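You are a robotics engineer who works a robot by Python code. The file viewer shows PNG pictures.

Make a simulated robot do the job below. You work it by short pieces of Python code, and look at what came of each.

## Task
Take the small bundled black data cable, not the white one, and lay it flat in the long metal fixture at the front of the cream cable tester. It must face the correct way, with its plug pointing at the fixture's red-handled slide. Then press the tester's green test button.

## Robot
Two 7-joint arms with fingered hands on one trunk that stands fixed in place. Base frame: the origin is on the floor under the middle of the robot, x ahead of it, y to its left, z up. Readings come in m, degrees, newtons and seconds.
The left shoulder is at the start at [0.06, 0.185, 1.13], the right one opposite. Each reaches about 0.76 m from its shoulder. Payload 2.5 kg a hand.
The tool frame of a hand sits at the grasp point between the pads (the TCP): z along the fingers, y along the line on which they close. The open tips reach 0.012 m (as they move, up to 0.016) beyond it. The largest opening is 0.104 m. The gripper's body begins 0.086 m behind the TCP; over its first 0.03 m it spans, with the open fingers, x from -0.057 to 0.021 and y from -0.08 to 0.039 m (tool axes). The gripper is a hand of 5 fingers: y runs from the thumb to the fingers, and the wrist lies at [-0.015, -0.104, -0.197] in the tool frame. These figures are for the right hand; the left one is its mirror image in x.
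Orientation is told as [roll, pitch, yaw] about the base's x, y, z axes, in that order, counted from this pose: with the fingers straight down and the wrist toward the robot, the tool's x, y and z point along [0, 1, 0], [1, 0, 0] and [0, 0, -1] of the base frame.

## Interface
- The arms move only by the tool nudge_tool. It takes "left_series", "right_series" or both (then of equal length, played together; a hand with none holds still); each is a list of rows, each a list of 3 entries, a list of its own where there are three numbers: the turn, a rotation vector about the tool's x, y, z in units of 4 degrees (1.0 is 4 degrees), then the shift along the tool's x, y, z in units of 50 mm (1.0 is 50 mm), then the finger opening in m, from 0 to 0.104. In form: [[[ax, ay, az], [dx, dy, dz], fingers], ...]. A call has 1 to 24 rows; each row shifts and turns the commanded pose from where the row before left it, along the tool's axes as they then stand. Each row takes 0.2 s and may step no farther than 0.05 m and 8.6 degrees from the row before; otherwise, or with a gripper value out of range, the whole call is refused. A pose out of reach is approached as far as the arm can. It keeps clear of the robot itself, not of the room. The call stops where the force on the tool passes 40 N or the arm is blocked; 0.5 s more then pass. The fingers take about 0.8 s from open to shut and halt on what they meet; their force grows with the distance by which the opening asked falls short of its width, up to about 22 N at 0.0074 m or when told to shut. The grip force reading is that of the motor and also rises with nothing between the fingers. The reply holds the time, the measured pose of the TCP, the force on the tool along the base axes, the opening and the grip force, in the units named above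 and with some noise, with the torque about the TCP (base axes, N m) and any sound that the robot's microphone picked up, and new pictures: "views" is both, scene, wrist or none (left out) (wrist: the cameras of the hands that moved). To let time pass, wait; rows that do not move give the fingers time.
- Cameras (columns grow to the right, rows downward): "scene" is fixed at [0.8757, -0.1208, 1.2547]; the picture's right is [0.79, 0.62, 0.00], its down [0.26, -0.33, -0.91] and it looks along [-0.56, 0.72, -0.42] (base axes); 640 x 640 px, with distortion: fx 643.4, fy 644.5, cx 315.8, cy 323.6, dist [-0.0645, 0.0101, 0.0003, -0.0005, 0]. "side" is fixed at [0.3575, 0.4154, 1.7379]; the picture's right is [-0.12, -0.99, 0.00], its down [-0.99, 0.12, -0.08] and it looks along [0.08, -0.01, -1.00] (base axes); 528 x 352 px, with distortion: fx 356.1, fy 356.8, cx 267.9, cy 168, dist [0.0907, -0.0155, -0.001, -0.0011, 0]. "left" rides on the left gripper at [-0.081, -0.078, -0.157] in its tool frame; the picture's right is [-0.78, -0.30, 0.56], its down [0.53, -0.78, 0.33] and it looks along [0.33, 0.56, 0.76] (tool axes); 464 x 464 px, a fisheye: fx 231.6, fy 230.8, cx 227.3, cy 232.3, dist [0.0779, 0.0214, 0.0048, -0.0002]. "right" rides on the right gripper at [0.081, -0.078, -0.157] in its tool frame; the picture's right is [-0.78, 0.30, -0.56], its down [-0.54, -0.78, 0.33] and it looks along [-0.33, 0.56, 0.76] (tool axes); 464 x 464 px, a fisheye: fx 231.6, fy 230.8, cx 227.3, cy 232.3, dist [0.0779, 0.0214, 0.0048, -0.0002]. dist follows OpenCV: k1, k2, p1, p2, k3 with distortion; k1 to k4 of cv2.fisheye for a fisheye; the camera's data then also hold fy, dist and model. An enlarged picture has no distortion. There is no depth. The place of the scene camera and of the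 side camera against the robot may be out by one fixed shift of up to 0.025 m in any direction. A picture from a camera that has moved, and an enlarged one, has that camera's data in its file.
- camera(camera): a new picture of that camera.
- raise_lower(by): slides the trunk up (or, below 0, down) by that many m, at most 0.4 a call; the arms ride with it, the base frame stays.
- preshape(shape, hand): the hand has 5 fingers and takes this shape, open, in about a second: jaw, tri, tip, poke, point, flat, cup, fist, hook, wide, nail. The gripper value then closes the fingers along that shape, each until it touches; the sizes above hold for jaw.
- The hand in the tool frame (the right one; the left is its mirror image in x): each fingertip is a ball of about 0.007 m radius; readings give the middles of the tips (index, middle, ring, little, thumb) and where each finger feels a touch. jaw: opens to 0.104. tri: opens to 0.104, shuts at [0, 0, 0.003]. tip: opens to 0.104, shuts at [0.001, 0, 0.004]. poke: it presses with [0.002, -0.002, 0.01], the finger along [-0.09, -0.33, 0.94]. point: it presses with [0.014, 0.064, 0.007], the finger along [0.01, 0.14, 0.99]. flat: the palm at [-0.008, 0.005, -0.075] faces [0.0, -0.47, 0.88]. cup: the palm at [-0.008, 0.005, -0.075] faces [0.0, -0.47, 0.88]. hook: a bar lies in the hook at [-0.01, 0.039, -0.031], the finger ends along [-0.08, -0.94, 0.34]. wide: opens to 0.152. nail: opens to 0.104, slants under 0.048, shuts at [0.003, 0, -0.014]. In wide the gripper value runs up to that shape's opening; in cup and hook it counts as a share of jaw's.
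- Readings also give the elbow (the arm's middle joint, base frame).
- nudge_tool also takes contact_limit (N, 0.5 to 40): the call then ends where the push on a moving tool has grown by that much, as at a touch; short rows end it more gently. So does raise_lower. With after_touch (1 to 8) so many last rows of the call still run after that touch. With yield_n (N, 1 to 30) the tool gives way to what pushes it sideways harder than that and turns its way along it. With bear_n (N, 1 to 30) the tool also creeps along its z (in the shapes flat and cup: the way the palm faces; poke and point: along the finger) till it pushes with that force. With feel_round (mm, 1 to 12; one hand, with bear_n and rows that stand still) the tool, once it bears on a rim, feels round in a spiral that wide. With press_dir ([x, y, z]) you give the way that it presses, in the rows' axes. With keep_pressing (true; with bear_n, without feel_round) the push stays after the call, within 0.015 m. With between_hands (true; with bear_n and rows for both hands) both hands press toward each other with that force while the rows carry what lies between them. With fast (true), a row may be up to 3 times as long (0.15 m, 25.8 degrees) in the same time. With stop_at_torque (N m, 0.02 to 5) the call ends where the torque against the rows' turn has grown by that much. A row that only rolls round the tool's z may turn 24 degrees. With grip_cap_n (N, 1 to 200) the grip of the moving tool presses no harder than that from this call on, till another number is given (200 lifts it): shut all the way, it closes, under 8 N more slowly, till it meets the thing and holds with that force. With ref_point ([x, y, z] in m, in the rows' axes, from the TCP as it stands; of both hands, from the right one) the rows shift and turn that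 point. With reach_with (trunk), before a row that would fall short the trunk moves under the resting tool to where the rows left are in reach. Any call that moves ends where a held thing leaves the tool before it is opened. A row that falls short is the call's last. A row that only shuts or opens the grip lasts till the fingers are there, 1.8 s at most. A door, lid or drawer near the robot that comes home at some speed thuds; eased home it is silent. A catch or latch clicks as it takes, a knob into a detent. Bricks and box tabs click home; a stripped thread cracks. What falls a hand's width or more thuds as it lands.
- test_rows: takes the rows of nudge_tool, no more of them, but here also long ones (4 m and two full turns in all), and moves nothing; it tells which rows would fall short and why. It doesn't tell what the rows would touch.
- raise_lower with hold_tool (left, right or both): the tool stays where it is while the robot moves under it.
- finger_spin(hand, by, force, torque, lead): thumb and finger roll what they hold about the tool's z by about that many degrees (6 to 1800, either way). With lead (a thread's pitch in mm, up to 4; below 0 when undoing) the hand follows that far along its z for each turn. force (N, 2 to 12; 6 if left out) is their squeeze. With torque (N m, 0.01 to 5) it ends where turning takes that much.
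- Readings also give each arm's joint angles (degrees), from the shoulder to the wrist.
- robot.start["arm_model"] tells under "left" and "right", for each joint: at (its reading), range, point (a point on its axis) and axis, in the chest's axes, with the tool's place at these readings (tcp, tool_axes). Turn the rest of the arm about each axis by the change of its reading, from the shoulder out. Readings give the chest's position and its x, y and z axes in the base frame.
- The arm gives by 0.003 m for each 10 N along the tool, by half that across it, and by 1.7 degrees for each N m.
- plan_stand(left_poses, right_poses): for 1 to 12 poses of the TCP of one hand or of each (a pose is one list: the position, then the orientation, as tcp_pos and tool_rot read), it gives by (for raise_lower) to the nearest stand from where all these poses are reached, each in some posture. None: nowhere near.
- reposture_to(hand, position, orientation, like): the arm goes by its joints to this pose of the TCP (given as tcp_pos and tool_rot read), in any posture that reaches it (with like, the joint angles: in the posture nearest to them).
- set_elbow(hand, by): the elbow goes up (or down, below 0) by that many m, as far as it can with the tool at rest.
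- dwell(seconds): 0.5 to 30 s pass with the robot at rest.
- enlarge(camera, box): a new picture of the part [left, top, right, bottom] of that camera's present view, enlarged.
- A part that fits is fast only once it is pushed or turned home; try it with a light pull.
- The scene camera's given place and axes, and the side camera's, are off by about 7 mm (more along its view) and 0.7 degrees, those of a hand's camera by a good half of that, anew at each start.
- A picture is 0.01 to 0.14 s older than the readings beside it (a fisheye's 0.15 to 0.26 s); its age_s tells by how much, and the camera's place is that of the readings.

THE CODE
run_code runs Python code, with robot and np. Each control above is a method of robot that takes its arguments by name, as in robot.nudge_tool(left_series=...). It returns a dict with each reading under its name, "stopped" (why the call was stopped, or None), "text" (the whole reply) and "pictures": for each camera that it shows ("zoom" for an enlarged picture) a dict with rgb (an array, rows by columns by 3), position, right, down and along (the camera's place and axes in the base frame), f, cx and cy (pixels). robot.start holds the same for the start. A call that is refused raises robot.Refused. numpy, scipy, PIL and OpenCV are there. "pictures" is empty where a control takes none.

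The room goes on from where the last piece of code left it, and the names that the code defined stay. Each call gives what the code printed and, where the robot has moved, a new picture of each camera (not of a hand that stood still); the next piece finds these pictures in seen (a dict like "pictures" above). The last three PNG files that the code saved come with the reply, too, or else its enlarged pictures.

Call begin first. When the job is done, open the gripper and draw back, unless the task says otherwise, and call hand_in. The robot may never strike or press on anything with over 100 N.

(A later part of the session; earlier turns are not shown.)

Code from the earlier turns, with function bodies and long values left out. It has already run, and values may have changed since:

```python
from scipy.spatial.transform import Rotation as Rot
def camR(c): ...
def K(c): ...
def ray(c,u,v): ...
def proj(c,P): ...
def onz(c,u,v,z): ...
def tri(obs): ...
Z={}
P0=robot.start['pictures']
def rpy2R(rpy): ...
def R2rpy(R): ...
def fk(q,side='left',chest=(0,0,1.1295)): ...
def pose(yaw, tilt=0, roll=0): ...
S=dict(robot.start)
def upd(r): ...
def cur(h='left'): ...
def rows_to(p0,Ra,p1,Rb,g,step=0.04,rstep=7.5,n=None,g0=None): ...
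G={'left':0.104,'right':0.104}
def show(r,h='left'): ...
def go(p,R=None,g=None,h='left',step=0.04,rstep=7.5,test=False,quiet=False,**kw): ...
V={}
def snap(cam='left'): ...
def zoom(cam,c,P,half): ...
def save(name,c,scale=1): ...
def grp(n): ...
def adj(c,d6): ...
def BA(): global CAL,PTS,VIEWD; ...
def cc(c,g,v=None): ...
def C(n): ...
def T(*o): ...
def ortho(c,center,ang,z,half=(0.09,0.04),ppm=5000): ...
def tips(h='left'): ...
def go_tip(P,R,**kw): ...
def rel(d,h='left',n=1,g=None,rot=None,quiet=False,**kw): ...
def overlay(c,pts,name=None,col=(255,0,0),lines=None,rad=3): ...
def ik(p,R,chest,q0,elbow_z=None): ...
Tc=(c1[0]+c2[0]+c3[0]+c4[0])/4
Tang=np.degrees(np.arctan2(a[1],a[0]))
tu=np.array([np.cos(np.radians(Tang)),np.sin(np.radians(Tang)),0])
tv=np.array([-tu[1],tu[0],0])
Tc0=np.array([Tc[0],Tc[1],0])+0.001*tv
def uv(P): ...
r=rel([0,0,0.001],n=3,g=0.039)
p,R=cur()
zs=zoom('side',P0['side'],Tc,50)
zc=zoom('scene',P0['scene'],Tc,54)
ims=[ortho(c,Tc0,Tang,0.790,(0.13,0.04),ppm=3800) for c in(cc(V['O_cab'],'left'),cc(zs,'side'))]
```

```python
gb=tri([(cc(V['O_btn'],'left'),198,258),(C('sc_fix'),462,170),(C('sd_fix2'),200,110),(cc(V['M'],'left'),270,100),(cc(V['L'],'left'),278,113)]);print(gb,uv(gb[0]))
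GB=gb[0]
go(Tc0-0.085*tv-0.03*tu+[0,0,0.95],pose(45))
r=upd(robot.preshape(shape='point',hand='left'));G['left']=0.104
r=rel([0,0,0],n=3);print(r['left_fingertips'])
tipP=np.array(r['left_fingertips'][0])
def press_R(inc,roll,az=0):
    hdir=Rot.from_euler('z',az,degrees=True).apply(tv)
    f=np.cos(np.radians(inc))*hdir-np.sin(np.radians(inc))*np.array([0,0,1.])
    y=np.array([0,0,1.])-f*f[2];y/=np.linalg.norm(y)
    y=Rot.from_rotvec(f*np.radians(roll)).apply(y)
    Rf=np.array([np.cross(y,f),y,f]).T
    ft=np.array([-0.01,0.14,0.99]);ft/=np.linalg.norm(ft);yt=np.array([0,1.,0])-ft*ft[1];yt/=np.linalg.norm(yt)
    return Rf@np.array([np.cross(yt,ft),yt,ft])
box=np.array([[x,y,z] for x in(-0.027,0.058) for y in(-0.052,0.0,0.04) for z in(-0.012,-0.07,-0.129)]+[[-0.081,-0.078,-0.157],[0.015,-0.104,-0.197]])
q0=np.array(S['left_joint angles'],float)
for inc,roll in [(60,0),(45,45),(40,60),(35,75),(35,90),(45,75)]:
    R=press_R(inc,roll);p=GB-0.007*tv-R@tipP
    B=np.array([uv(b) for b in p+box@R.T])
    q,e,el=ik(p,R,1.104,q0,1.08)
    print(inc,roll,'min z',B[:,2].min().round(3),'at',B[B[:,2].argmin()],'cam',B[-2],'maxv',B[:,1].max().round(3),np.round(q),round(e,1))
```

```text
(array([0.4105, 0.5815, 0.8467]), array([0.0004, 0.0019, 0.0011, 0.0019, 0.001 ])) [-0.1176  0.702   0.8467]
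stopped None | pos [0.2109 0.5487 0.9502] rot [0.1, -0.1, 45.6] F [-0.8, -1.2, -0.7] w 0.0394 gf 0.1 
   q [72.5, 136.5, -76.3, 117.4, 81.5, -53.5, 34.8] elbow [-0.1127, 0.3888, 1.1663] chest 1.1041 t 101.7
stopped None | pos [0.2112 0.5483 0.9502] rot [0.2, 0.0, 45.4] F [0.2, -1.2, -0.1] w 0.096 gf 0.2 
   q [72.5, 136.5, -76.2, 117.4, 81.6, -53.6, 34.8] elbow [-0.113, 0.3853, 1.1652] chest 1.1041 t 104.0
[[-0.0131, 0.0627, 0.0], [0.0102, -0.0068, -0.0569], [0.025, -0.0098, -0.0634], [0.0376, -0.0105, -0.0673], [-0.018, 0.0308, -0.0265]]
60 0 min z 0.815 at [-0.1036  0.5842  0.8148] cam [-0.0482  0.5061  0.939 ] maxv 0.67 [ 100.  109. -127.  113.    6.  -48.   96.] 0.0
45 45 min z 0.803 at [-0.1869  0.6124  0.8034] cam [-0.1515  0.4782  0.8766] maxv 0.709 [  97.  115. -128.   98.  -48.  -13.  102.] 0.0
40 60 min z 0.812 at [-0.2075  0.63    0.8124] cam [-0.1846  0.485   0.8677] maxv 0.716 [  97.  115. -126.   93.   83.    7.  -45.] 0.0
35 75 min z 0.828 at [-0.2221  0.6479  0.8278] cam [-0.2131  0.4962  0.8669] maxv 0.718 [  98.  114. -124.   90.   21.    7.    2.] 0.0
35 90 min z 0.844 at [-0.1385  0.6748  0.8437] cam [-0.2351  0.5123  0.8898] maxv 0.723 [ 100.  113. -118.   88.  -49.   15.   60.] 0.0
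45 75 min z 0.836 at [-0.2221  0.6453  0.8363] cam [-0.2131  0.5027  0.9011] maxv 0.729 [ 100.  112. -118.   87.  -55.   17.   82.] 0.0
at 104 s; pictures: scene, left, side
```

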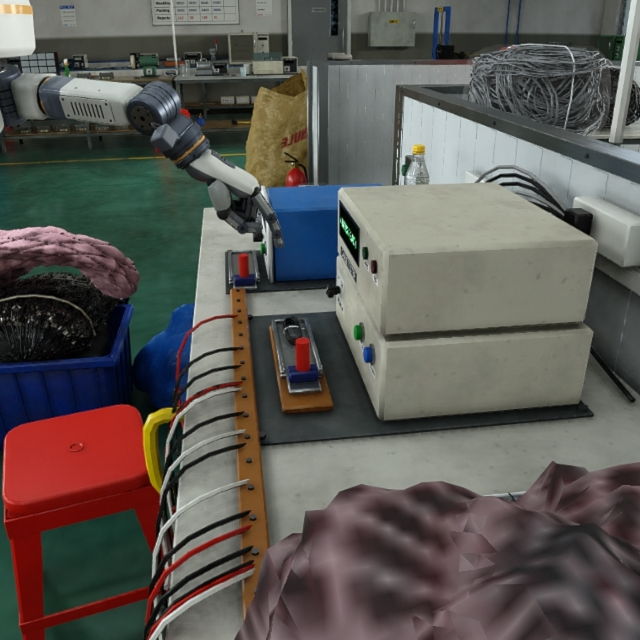

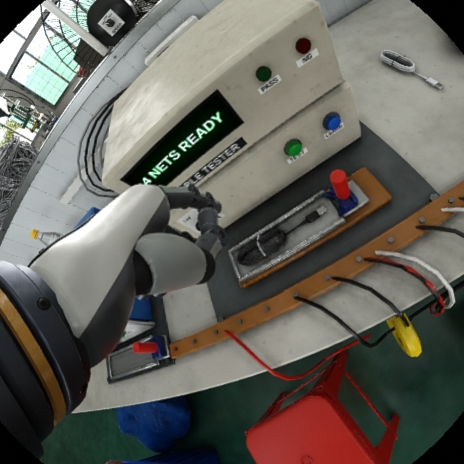

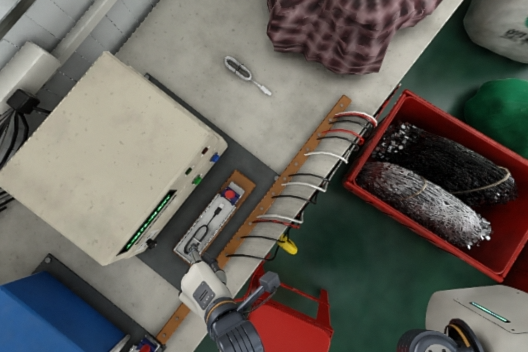

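```python
sph=np.array([[-0.013,0.06,-0.02,.009],[-0.012,0.056,-0.045,.01],[-0.010,0.035,-0.085,.013],[-0.018,0.031,-0.0265,.008],[-0.018,0.005,-0.022,.010],[-0.015,-0.03,-0.045,.015],[-0.005,-0.04,-0.095,.022],
 [0.011,0.03,-0.036,.01],[0.028,0.024,-0.04,.01],[0.045,0.018,-0.05,.01],[0.045,0.015,-0.085,.013],[-0.081,-0.078,-0.157,.025],[0.015,-0.104,-0.197,.045]])
red=uv(PTS['red'])
def clear(p,R):
    B=np.array([uv(b) for b in p+sph[:,:3]@R.T]);rr=sph[:,3]
    dh=np.maximum(np.linalg.norm(B[:,:2]-red[:2],axis=1)-0.011,0);dz=np.maximum(B[:,2]-0.85,0)
    return round(float((np.hypot(dh,dz)-rr).min()),3),round(float((B[:,2]-rr).min()),3),round(float((0.712-B[:,1]-rr).min()),3)
for inc,roll,az in [(55,0,-20),(50,0,-20),(50,15,-15),(50,0,-28),(45,0,-25),(45,20,-15),(50,25,-5),(45,30,-10)]:
    R=press_R(inc,roll,az);p=GB-0.007*tv-R@tipP
    q,e,el=ik(p,R,1.104,q0,1.06)
    print(inc,roll,az,'red/minz/panel',clear(p,R),clear(p+0.005*tv,R),clear(p-0.02*tv,R),np.round(q),round(e,1))
```

```text
55 0 -20 red/minz/panel (0.02, 0.83, 0.019) (0.022, 0.83, 0.014) (0.016, 0.83, 0.039) [ 106.  118. -131.  100.   -4.  -12.   86.] 0.0
50 0 -20 red/minz/panel (0.02, 0.821, 0.02) (0.022, 0.821, 0.015) (0.015, 0.821, 0.04) [ 106.  117. -136.   99.  -45.  -16.  127.] 0.0
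50 15 -15 red/minz/panel (0.029, 0.822, 0.02) (0.031, 0.822, 0.015) (0.019, 0.822, 0.04) [ 106.  118. -134.   97.  -53.  -10.  124.] 0.0
50 0 -28 red/minz/panel (0.028, 0.821, 0.019) (0.03, 0.821, 0.014) (0.021, 0.821, 0.039) [ 106.  117. -135.   91.   67.   10.   12.] 0.0
45 0 -25 red/minz/panel (0.025, 0.812, 0.021) (0.027, 0.812, 0.016) (0.019, 0.812, 0.041) [ 106.  115. -142.   92.   91.   20.  -10.] 0.0
45 20 -15 red/minz/panel (0.032, 0.815, 0.022) (0.036, 0.815, 0.017) (0.021, 0.815, 0.042) [ 106.  116. -138.   93.   91.   16.  -25.] 0.0
50 25 -5 red/minz/panel (0.027, 0.825, 0.021) (0.029, 0.825, 0.016) (0.017, 0.825, 0.041) [ 106.  118. -133.  101.  -22.  -16.   88.] 0.0
45 30 -10 red/minz/panel (0.033, 0.819, 0.022) (0.037, 0.819, 0.017) (0.022, 0.819, 0.042) [ 106.  117. -135.   94.  -85.  -12.  144.] 0.0
at 104 s; pictures: none, as the robot has not moved
```

```python
for inc,roll,az in [(55,15,-8),(52,25,-3),(55,5,-14),(58,15,-8)]:
  for ch,ez in[(1.104,1.08),(1.104,1.0),(1.03,1.03),(1.03,0.97)]:
    R=press_R(inc,roll,az);p=GB-0.007*tv-R@tipP
    q,e,el=ik(p,R,ch,q0,ez)
    print(inc,roll,az,ch,ez,clear(p,R),clear(p-0.02*tv,R),np.round(q),round(e,1))
```

```text
55 15 -8 1.104 1.08 (0.021, 0.83, 0.019) (0.015, 0.83, 0.039) [  97.  115. -126.  104.  -11.  -20.   90.] 0.0
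55 15 -8 1.104 1.0 (0.021, 0.83, 0.019) (0.015, 0.83, 0.039) [ 126.  128. -135.  104.   28.  -23.   32.] 0.0
55 15 -8 1.03 1.03 (0.021, 0.83, 0.019) (0.015, 0.83, 0.039) [  87.  120. -105.  110.   25.  -22.   57.] 0.0
55 15 -8 1.03 0.97 (0.021, 0.83, 0.019) (0.015, 0.83, 0.039) [ 112.  125. -116.  110.   41.  -30.   30.] 0.0
52 25 -3 1.104 1.08 (0.025, 0.829, 0.02) (0.016, 0.829, 0.04) [  97.  115. -127.  103.  -19.  -20.   91.] 0.0
52 25 -3 1.104 1.0 (0.025, 0.829, 0.02) (0.016, 0.829, 0.04) [ 126.  128. -136.  103.   23.  -21.   29.] 0.0
52 25 -3 1.03 1.03 (0.025, 0.829, 0.02) (0.016, 0.829, 0.04) [  87.  120. -106.  110.   18.  -21.   57.] 0.0
52 25 -3 1.03 0.97 (0.025, 0.829, 0.02) (0.016, 0.829, 0.04) [ 112.  125. -117.  110.   37.  -28.   26.] 0.0
55 5 -14 1.104 1.08 (0.018, 0.83, 0.019) (0.014, 0.83, 0.039) [  97.  115. -128.  103.  -16.  -19.  101.] 0.0
55 5 -14 1.104 1.0 (0.018, 0.83, 0.019) (0.014, 0.83, 0.039) [ 126.  128. -136.  103.   27.  -22.   39.] 0.0
55 5 -14 1.03 1.03 (0.018, 0.83, 0.019) (0.014, 0.83, 0.039) [  87.  120. -106.  110.   22.  -21.   67.] 0.0
55 5 -14 1.03 0.97 (0.018, 0.83, 0.019) (0.014, 0.83, 0.039) [ 112.  125. -117.  110.   40.  -28.   36.] 0.0
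58 15 -8 1.104 1.08 (0.021, 0.834, 0.019) (0.015, 0.834, 0.039) [  97.  115. -124.  104.    7.  -19.   73.] 0.0
58 15 -8 1.104 1.0 (0.021, 0.834, 0.019) (0.015, 0.834, 0.039) [ 127.  128. -133.  104.   37.  -28.   24.] 0.0
58 15 -8 1.03 1.03 (0.021, 0.834, 0.019) (0.015, 0.834, 0.039) [  88.  119. -103.  110.   39.  -24.   45.] 0.0
58 15 -8 1.03 0.97 (0.021, 0.834, 0.019) (0.015, 0.834, 0.039) [ 113.  124. -114.  110.   48.  -34.   24.] 0.0
at 104 s; pictures: none, as the robot has not moved
```

```python
Rb=press_R(52,25,-5)
tipL=tipP
go_tip(GB-0.045*tv-0.01*tu+[0,0,0.08],Rb,test=True)
go_tip(GB-0.045*tv-0.01*tu+[0,0,0.08],Rb,rstep=4,step=0.02)
print(uv(tips()[0])-uv(GB))
go_tip(GB-0.025*tv+[0,0,0.002],Rb,test=True)
r=go_tip(GB-0.025*tv+[0,0,0.002],Rb,step=0.008,contact_limit=3)
print(uv(tips()[0])-uv(GB))
robot.dwell(seconds=0.7)
V['P']=snap();V['P_btn']=zoom('left',V['P'],GB,50)
zc=zoom('scene',P0['scene'],GB-0.04*tv,60)
zs=zoom('side',P0['side'],GB-0.03*tv,44)
```

```text
every row is in reach
left fingertips at the last pose, as now bent (base frame): [[0.373, 0.556, 0.927], [0.284, 0.542, 0.951], [0.274, 0.553, 0.959], [0.269, 0.562, 0.966], [0.337, 0.535, 0.935]]
stopped None | pos [0.3125 0.5562 0.9037] rot [17.1, -25.9, 12.6] F [0.3, 1.1, 0.5] w 0.096 gf 0.0 
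   q [93.1, 129.2, -107.7, 116.6, 32.2, -19.8, 37.4] elbow [-0.0945, 0.4063, 1.0926] chest 1.1041 t 106.7
[-0.0106 -0.0453  0.0799]
every row is in reach
left fingertips at the last pose, as now bent (base frame): [[0.393, 0.564, 0.847], [0.305, 0.549, 0.872], [0.295, 0.56, 0.879], [0.29, 0.569, 0.886], [0.358, 0.543, 0.855]]
stopped None | pos [0.3346 0.5635 0.8231] rot [17.8, -26.4, 12.4] F [0.3, 0.2, 0.6] w 0.096 gf 0.0 
   q [117.6, 127.8, -133.3, 106.0, 14.4, -17.5, 41.0] elbow [-0.0704, 0.4071, 1.0218] chest 1.1041 t 110.3
[-0.0001 -0.0248 -0.0004]
at 111 s; pictures: scene, left, side, 223_zoom.png, 224_zoom.png, 225_zoom.png
```

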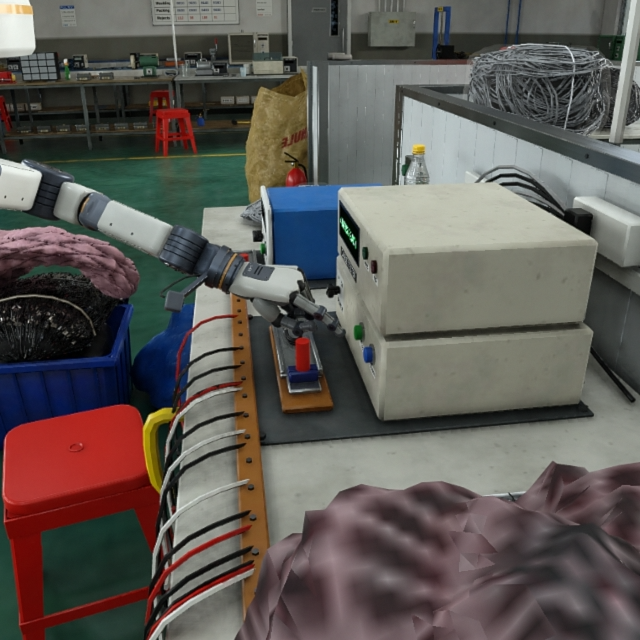

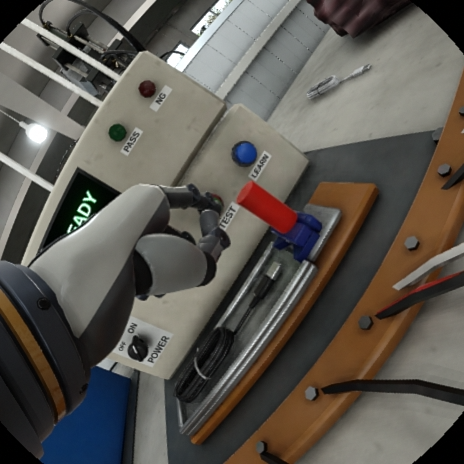

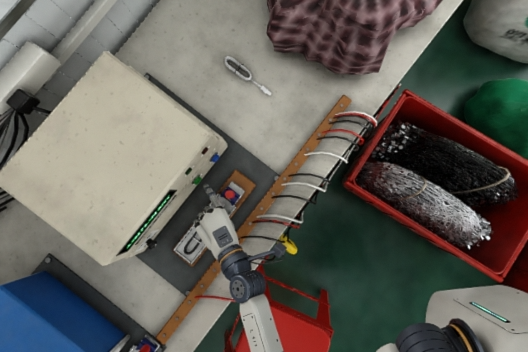

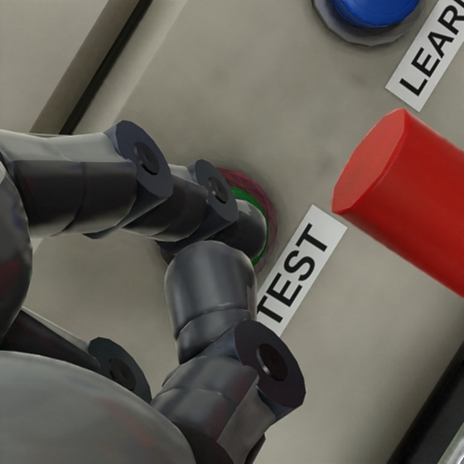

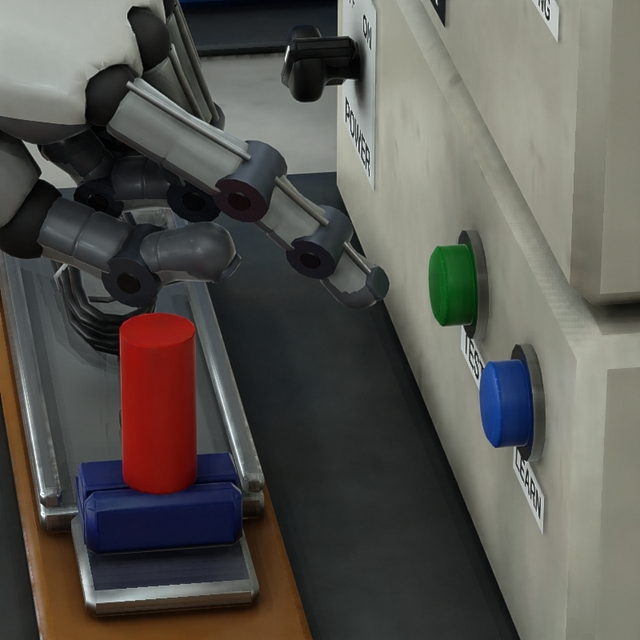

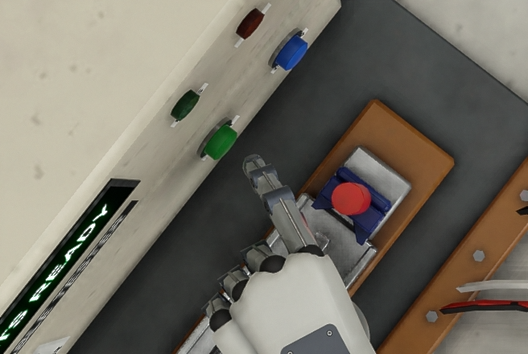

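```python
r=rel(0.014*tv+[0,0,0.001],n=5,contact_limit=4);print(uv(tips()[0])-uv(GB))
r=rel(0.012*tv,n=12,contact_limit=7);print(uv(tips()[0])-uv(GB),r.get('left_touch'),r['left_fingertips'][0]);print([l for l in r['text'].split('\n') if 'sound' in l or 'heard' in l or 'click' in l], [k for k in r if 'left' not in k and 'right' not in k])
zc=zoom('scene',P0['scene'],GB-0.01*tv+[0,0,0.05],75)
zs=zoom('side',P0['side'],GB-0.04*tu,44)
```

```text
stopped None | pos [0.3446 0.5721 0.8233] rot [17.6, -26.4, 12.4] F [-1.7, -0.9, -0.6] w 0.096 gf 0.2 
   q [118.4, 124.9, -134.0, 102.9, 15.5, -16.7, 41.5] elbow [-0.0597, 0.4143, 1.0245] chest 1.1041 t 112.3
[ 0.0019 -0.0119  0.0002]
stopped stopped in row 8 (left hand): the force on the tool changed by as much as was asked; the commanded pose now lies on the row's line, as far along as the tool got | pos [0.3461 0.574  0.8243] rot [17.6, -26.5, 12.1] F [-1.4, -2.4, -0.8] w 0.096 gf 0.0 
   q [118.5, 124.1, -134.3, 101.7, 15.9, -15.7, 41.7] elbow [-0.0562, 0.4151, 1.0284] chest 1.1041 t 114.4
[ 0.0018 -0.0098  0.0013] [[-0.0103, 0.0677, 0.0049], None, None, None, None] [-0.0138, 0.0619, 0.0003]
['heard: click'] ['stopped', 'text', 'clock', 'chest position', 'chest axes', 'heard', 'pictures']
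at 114 s; pictures: scene, left, side, 229_zoom.png, 230_zoom.png
```

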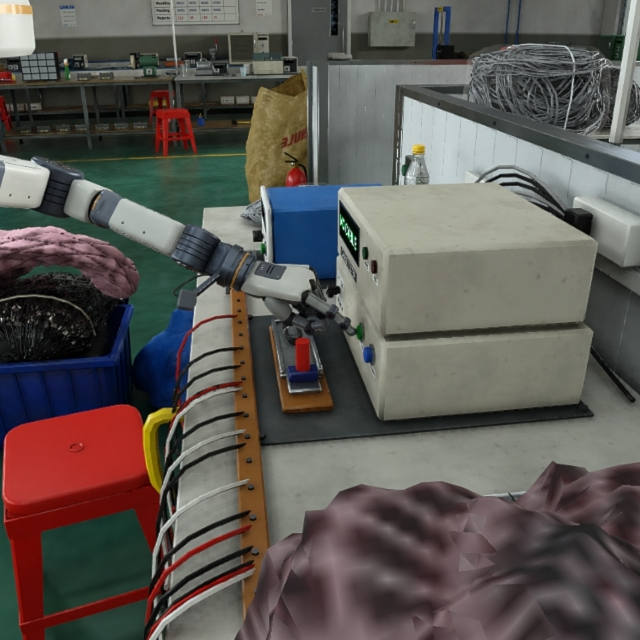

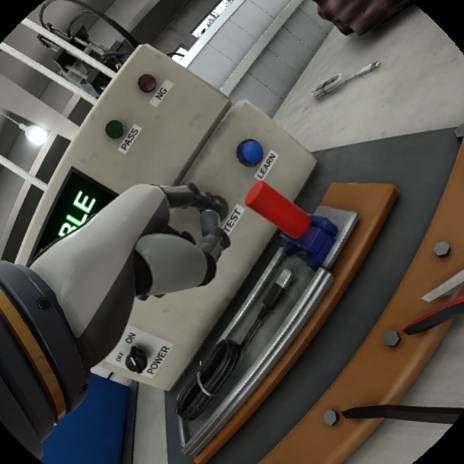

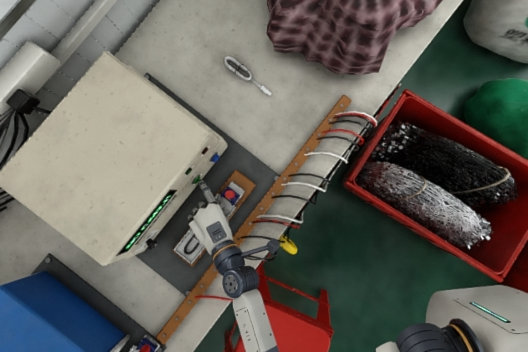

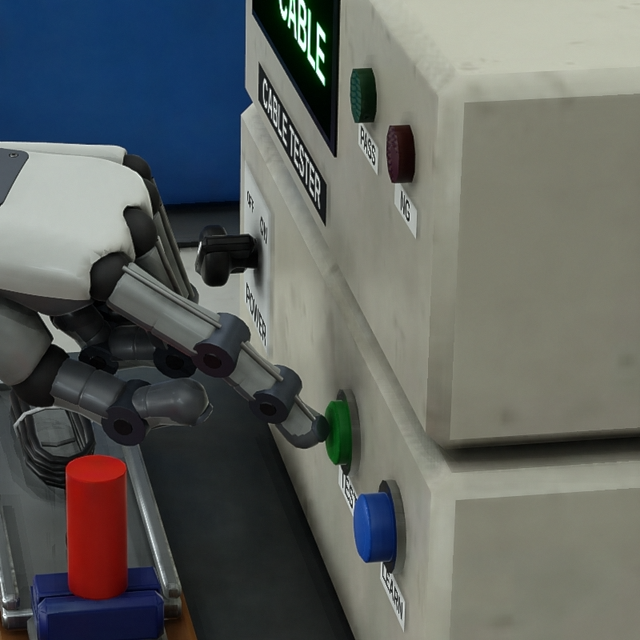

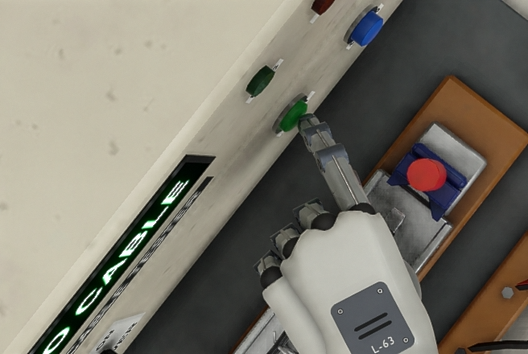

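```python
r=rel(-0.018*tv,n=4);print(r.get('heard'))
r=rel(-0.02*tv-0.01*tu+[0,0,0.08],n=5);print(r.get('heard'))
go(Tc0-0.085*tv-0.04*tu+[0,0,0.93],pose(45),rstep=4)
r=upd(robot.dwell(seconds=2));print(r.get('heard'))
V['Q']=snap();V['Q_disp']=zoom('left',V['Q'],[0.35,0.655,0.93],130);V['Q_cab']=zoom('left',V['Q'],Tc+0.06*tu,50)
zs=zoom('side',P0['side'],Tc+0.03*tu,50)
```

```text
stopped None | pos [0.3352 0.5633 0.8229] rot [17.7, -26.5, 12.4] F [-0.4, -0.5, -0.6] w 0.0 gf 0.1 
   q [116.9, 127.6, -132.8, 105.9, 14.7, -17.1, 41.2] elbow [-0.0673, 0.4077, 1.0232] chest 1.1041 t 115.5
None
stopped None | pos [0.3155 0.5568 0.9049] rot [17.6, -26.4, 12.4] F [-0.5, 0.5, -1.1] w 0.0 gf 0.2 
   q [93.0, 129.1, -107.6, 117.0, 30.0, -19.8, 39.4] elbow [-0.0933, 0.4065, 1.0912] chest 1.1041 t 116.9
None
stopped None | pos [0.2008 0.5538 0.9297] rot [0.2, 0.1, 44.7] F [0.0, -0.6, 0.3] w 0.0 gf 0.1 
   q [70.8, 137.8, -81.0, 116.7, 81.3, -47.3, 33.1] elbow [-0.1174, 0.378, 1.1689] chest 1.1029 t 119.5
None
at 122 s; pictures: scene, left, side, 237_zoom.png, 238_zoom.png, 239_zoom.png
```

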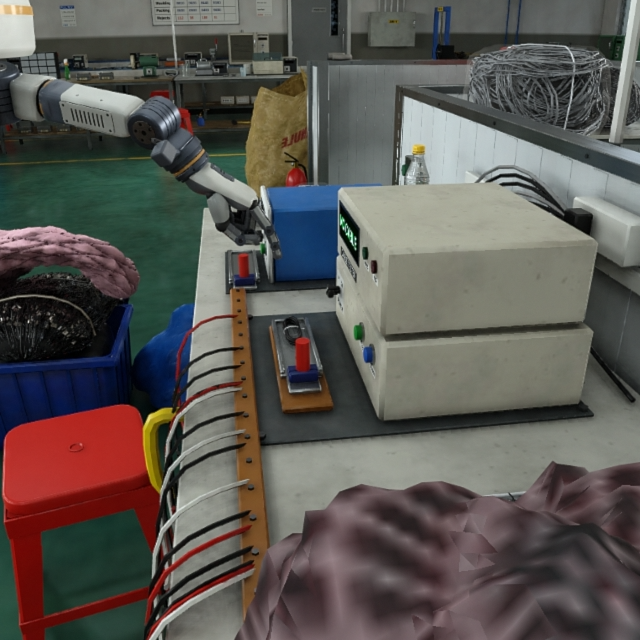

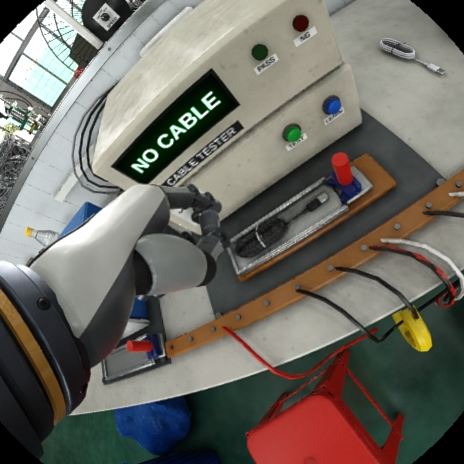

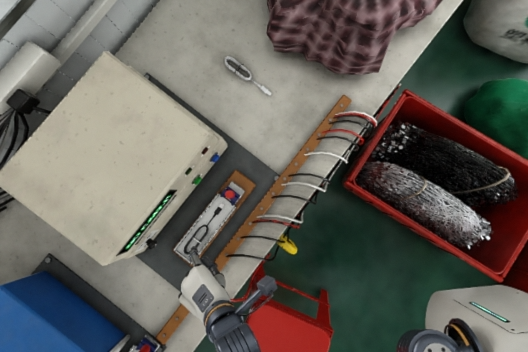

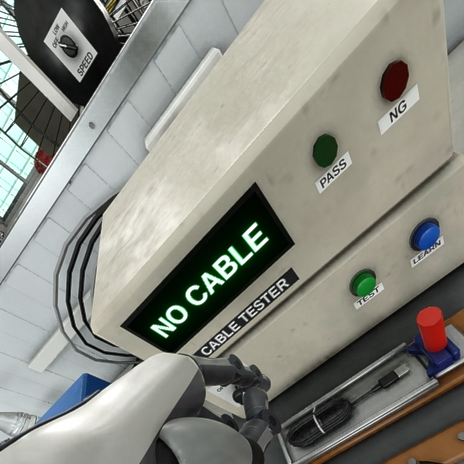

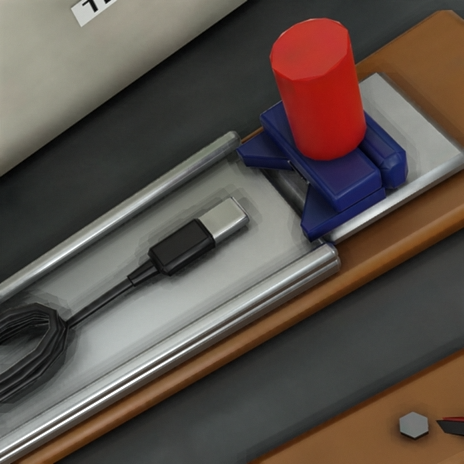

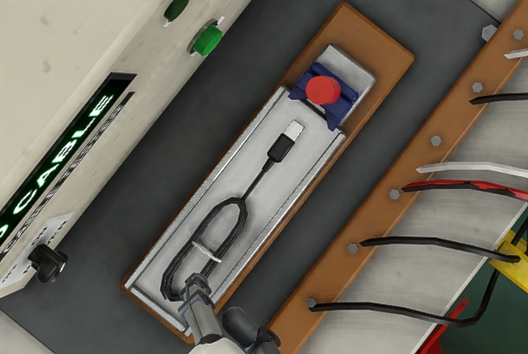

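```python
go([0.30,0.36,1.03],pose(25),test=True)
go([0.30,0.36,1.03],pose(25),rstep=4,step=0.03)
r=upd(robot.preshape(shape='jaw',hand='left'));G['left']=0.104
r=rel([0,0,0],n=3,g=0.104,grip_cap_n=200)
r=upd(robot.dwell(seconds=2))
e1=robot.enlarge(camera='side',box=[150,135,300,285])['pictures']['zoom']
e2=robot.enlarge(camera='side',box=[180,40,290,150])['pictures']['zoom']
e3=robot.enlarge(camera='scene',box=[240,290,400,450])['pictures']['zoom']
save('f1.png',np.vstack([np.hstack([Z['sd_fix2']['rgb'],e1['rgb']]),np.hstack([Z['sd_cab']['rgb'],e2['rgb']])]))
save('f2.png',np.hstack([Z['sc_fix']['rgb'],e3['rgb']]))
```

```text
every row is in reach
left fingertips at the last pose, as now bent (base frame): [[0.365, 0.376, 1.031], [0.291, 0.368, 1.088], [0.282, 0.38, 1.094], [0.277, 0.391, 1.098], [0.337, 0.359, 1.058]]
stopped None | pos [0.3017 0.3626 1.0323] rot [0.0, -0.1, 25.3] F [0.3, 0.3, -0.3] w 0.0 gf 0.1 
   q [67.0, 114.9, -38.3, 135.5, 89.6, -80.9, 52.6] elbow [-0.0302, 0.4361, 1.1597] chest 1.103 t 123.7
stopped None | pos [0.3014 0.3619 1.0322] rot [0.0, -0.2, 25.3] F [-0.6, -0.8, 0.4] w 0.1037 gf 0.1 
   q [66.9, 114.7, -38.3, 135.4, 89.6, -80.9, 52.6] elbow [-0.0275, 0.434, 1.1589] chest 1.103 t 125.3
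at 127 s; pictures: scene, left, side, f1.png, f2.png
```

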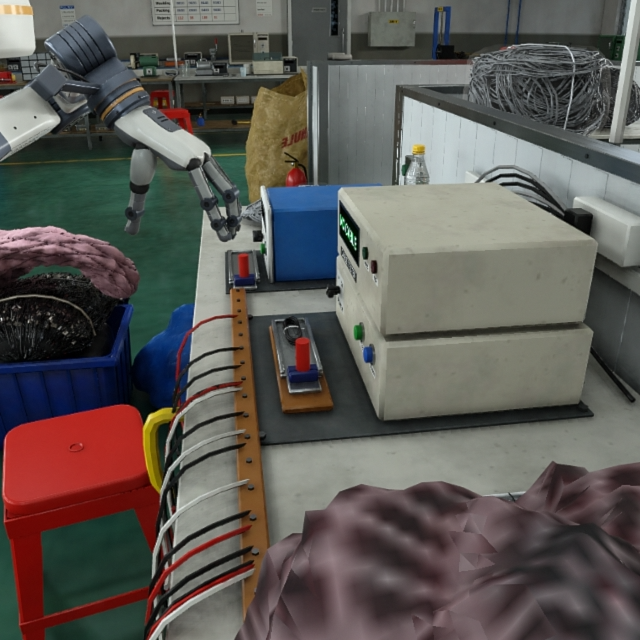

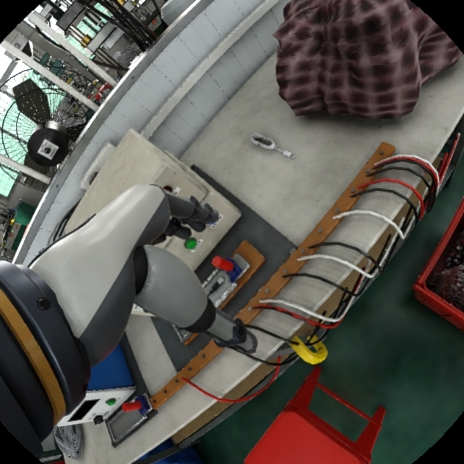

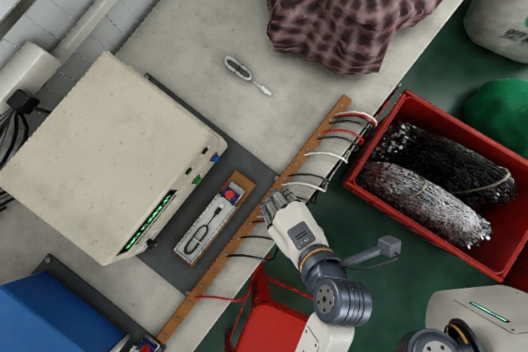

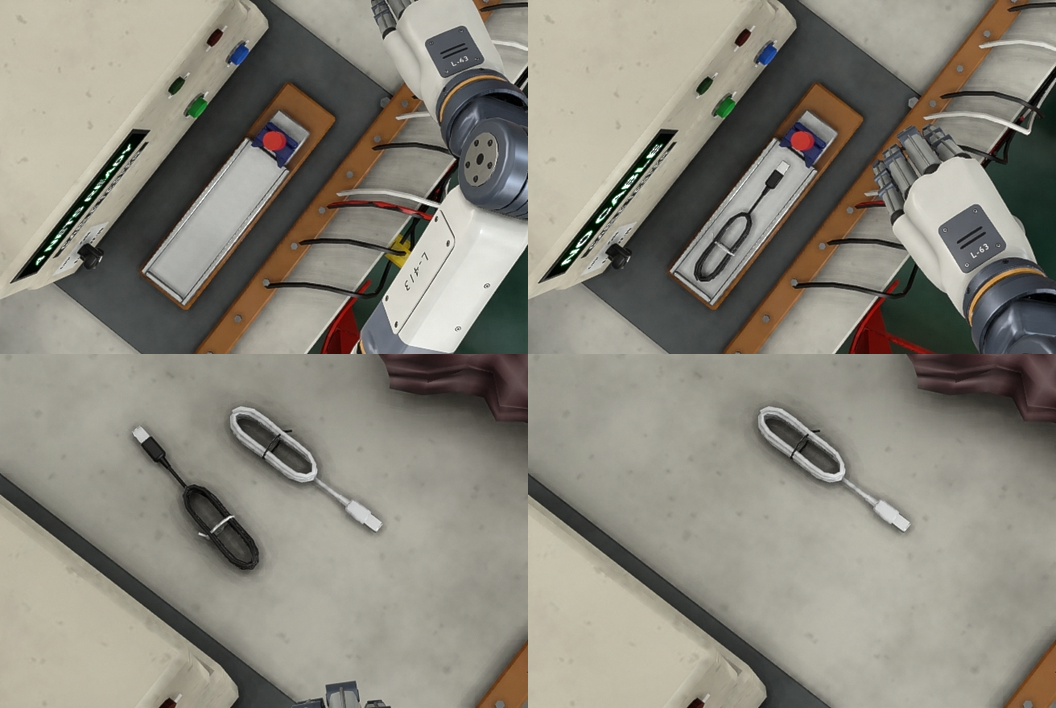

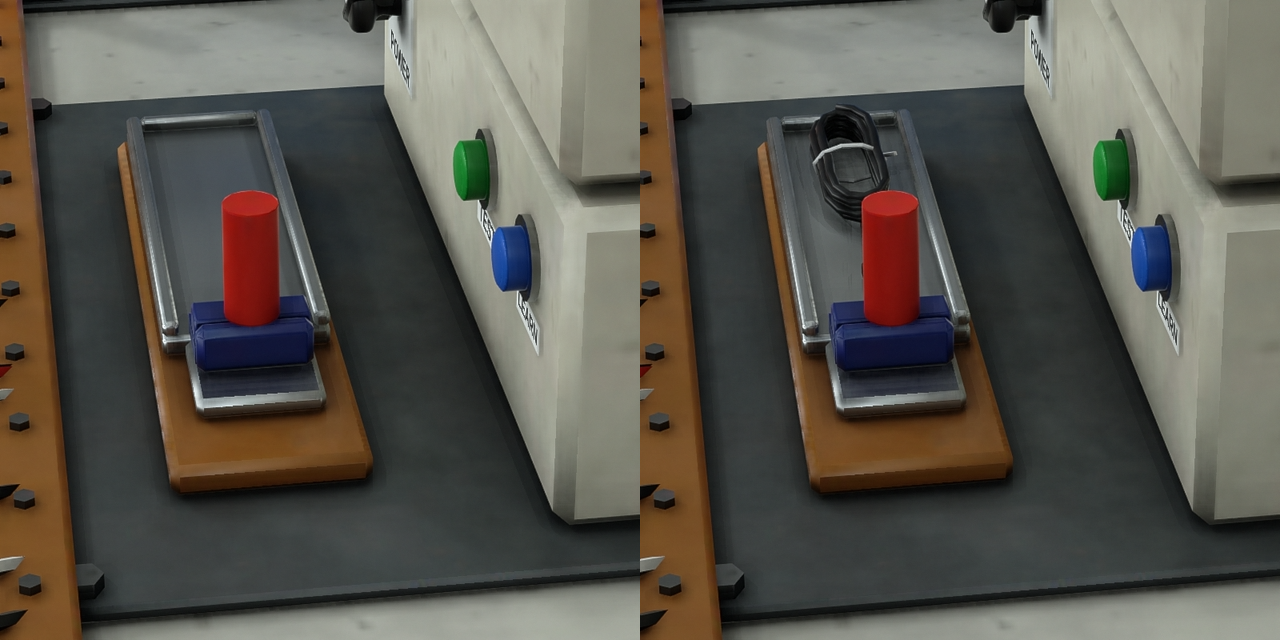

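Request:
hand_in()

```text
Handed in.
```

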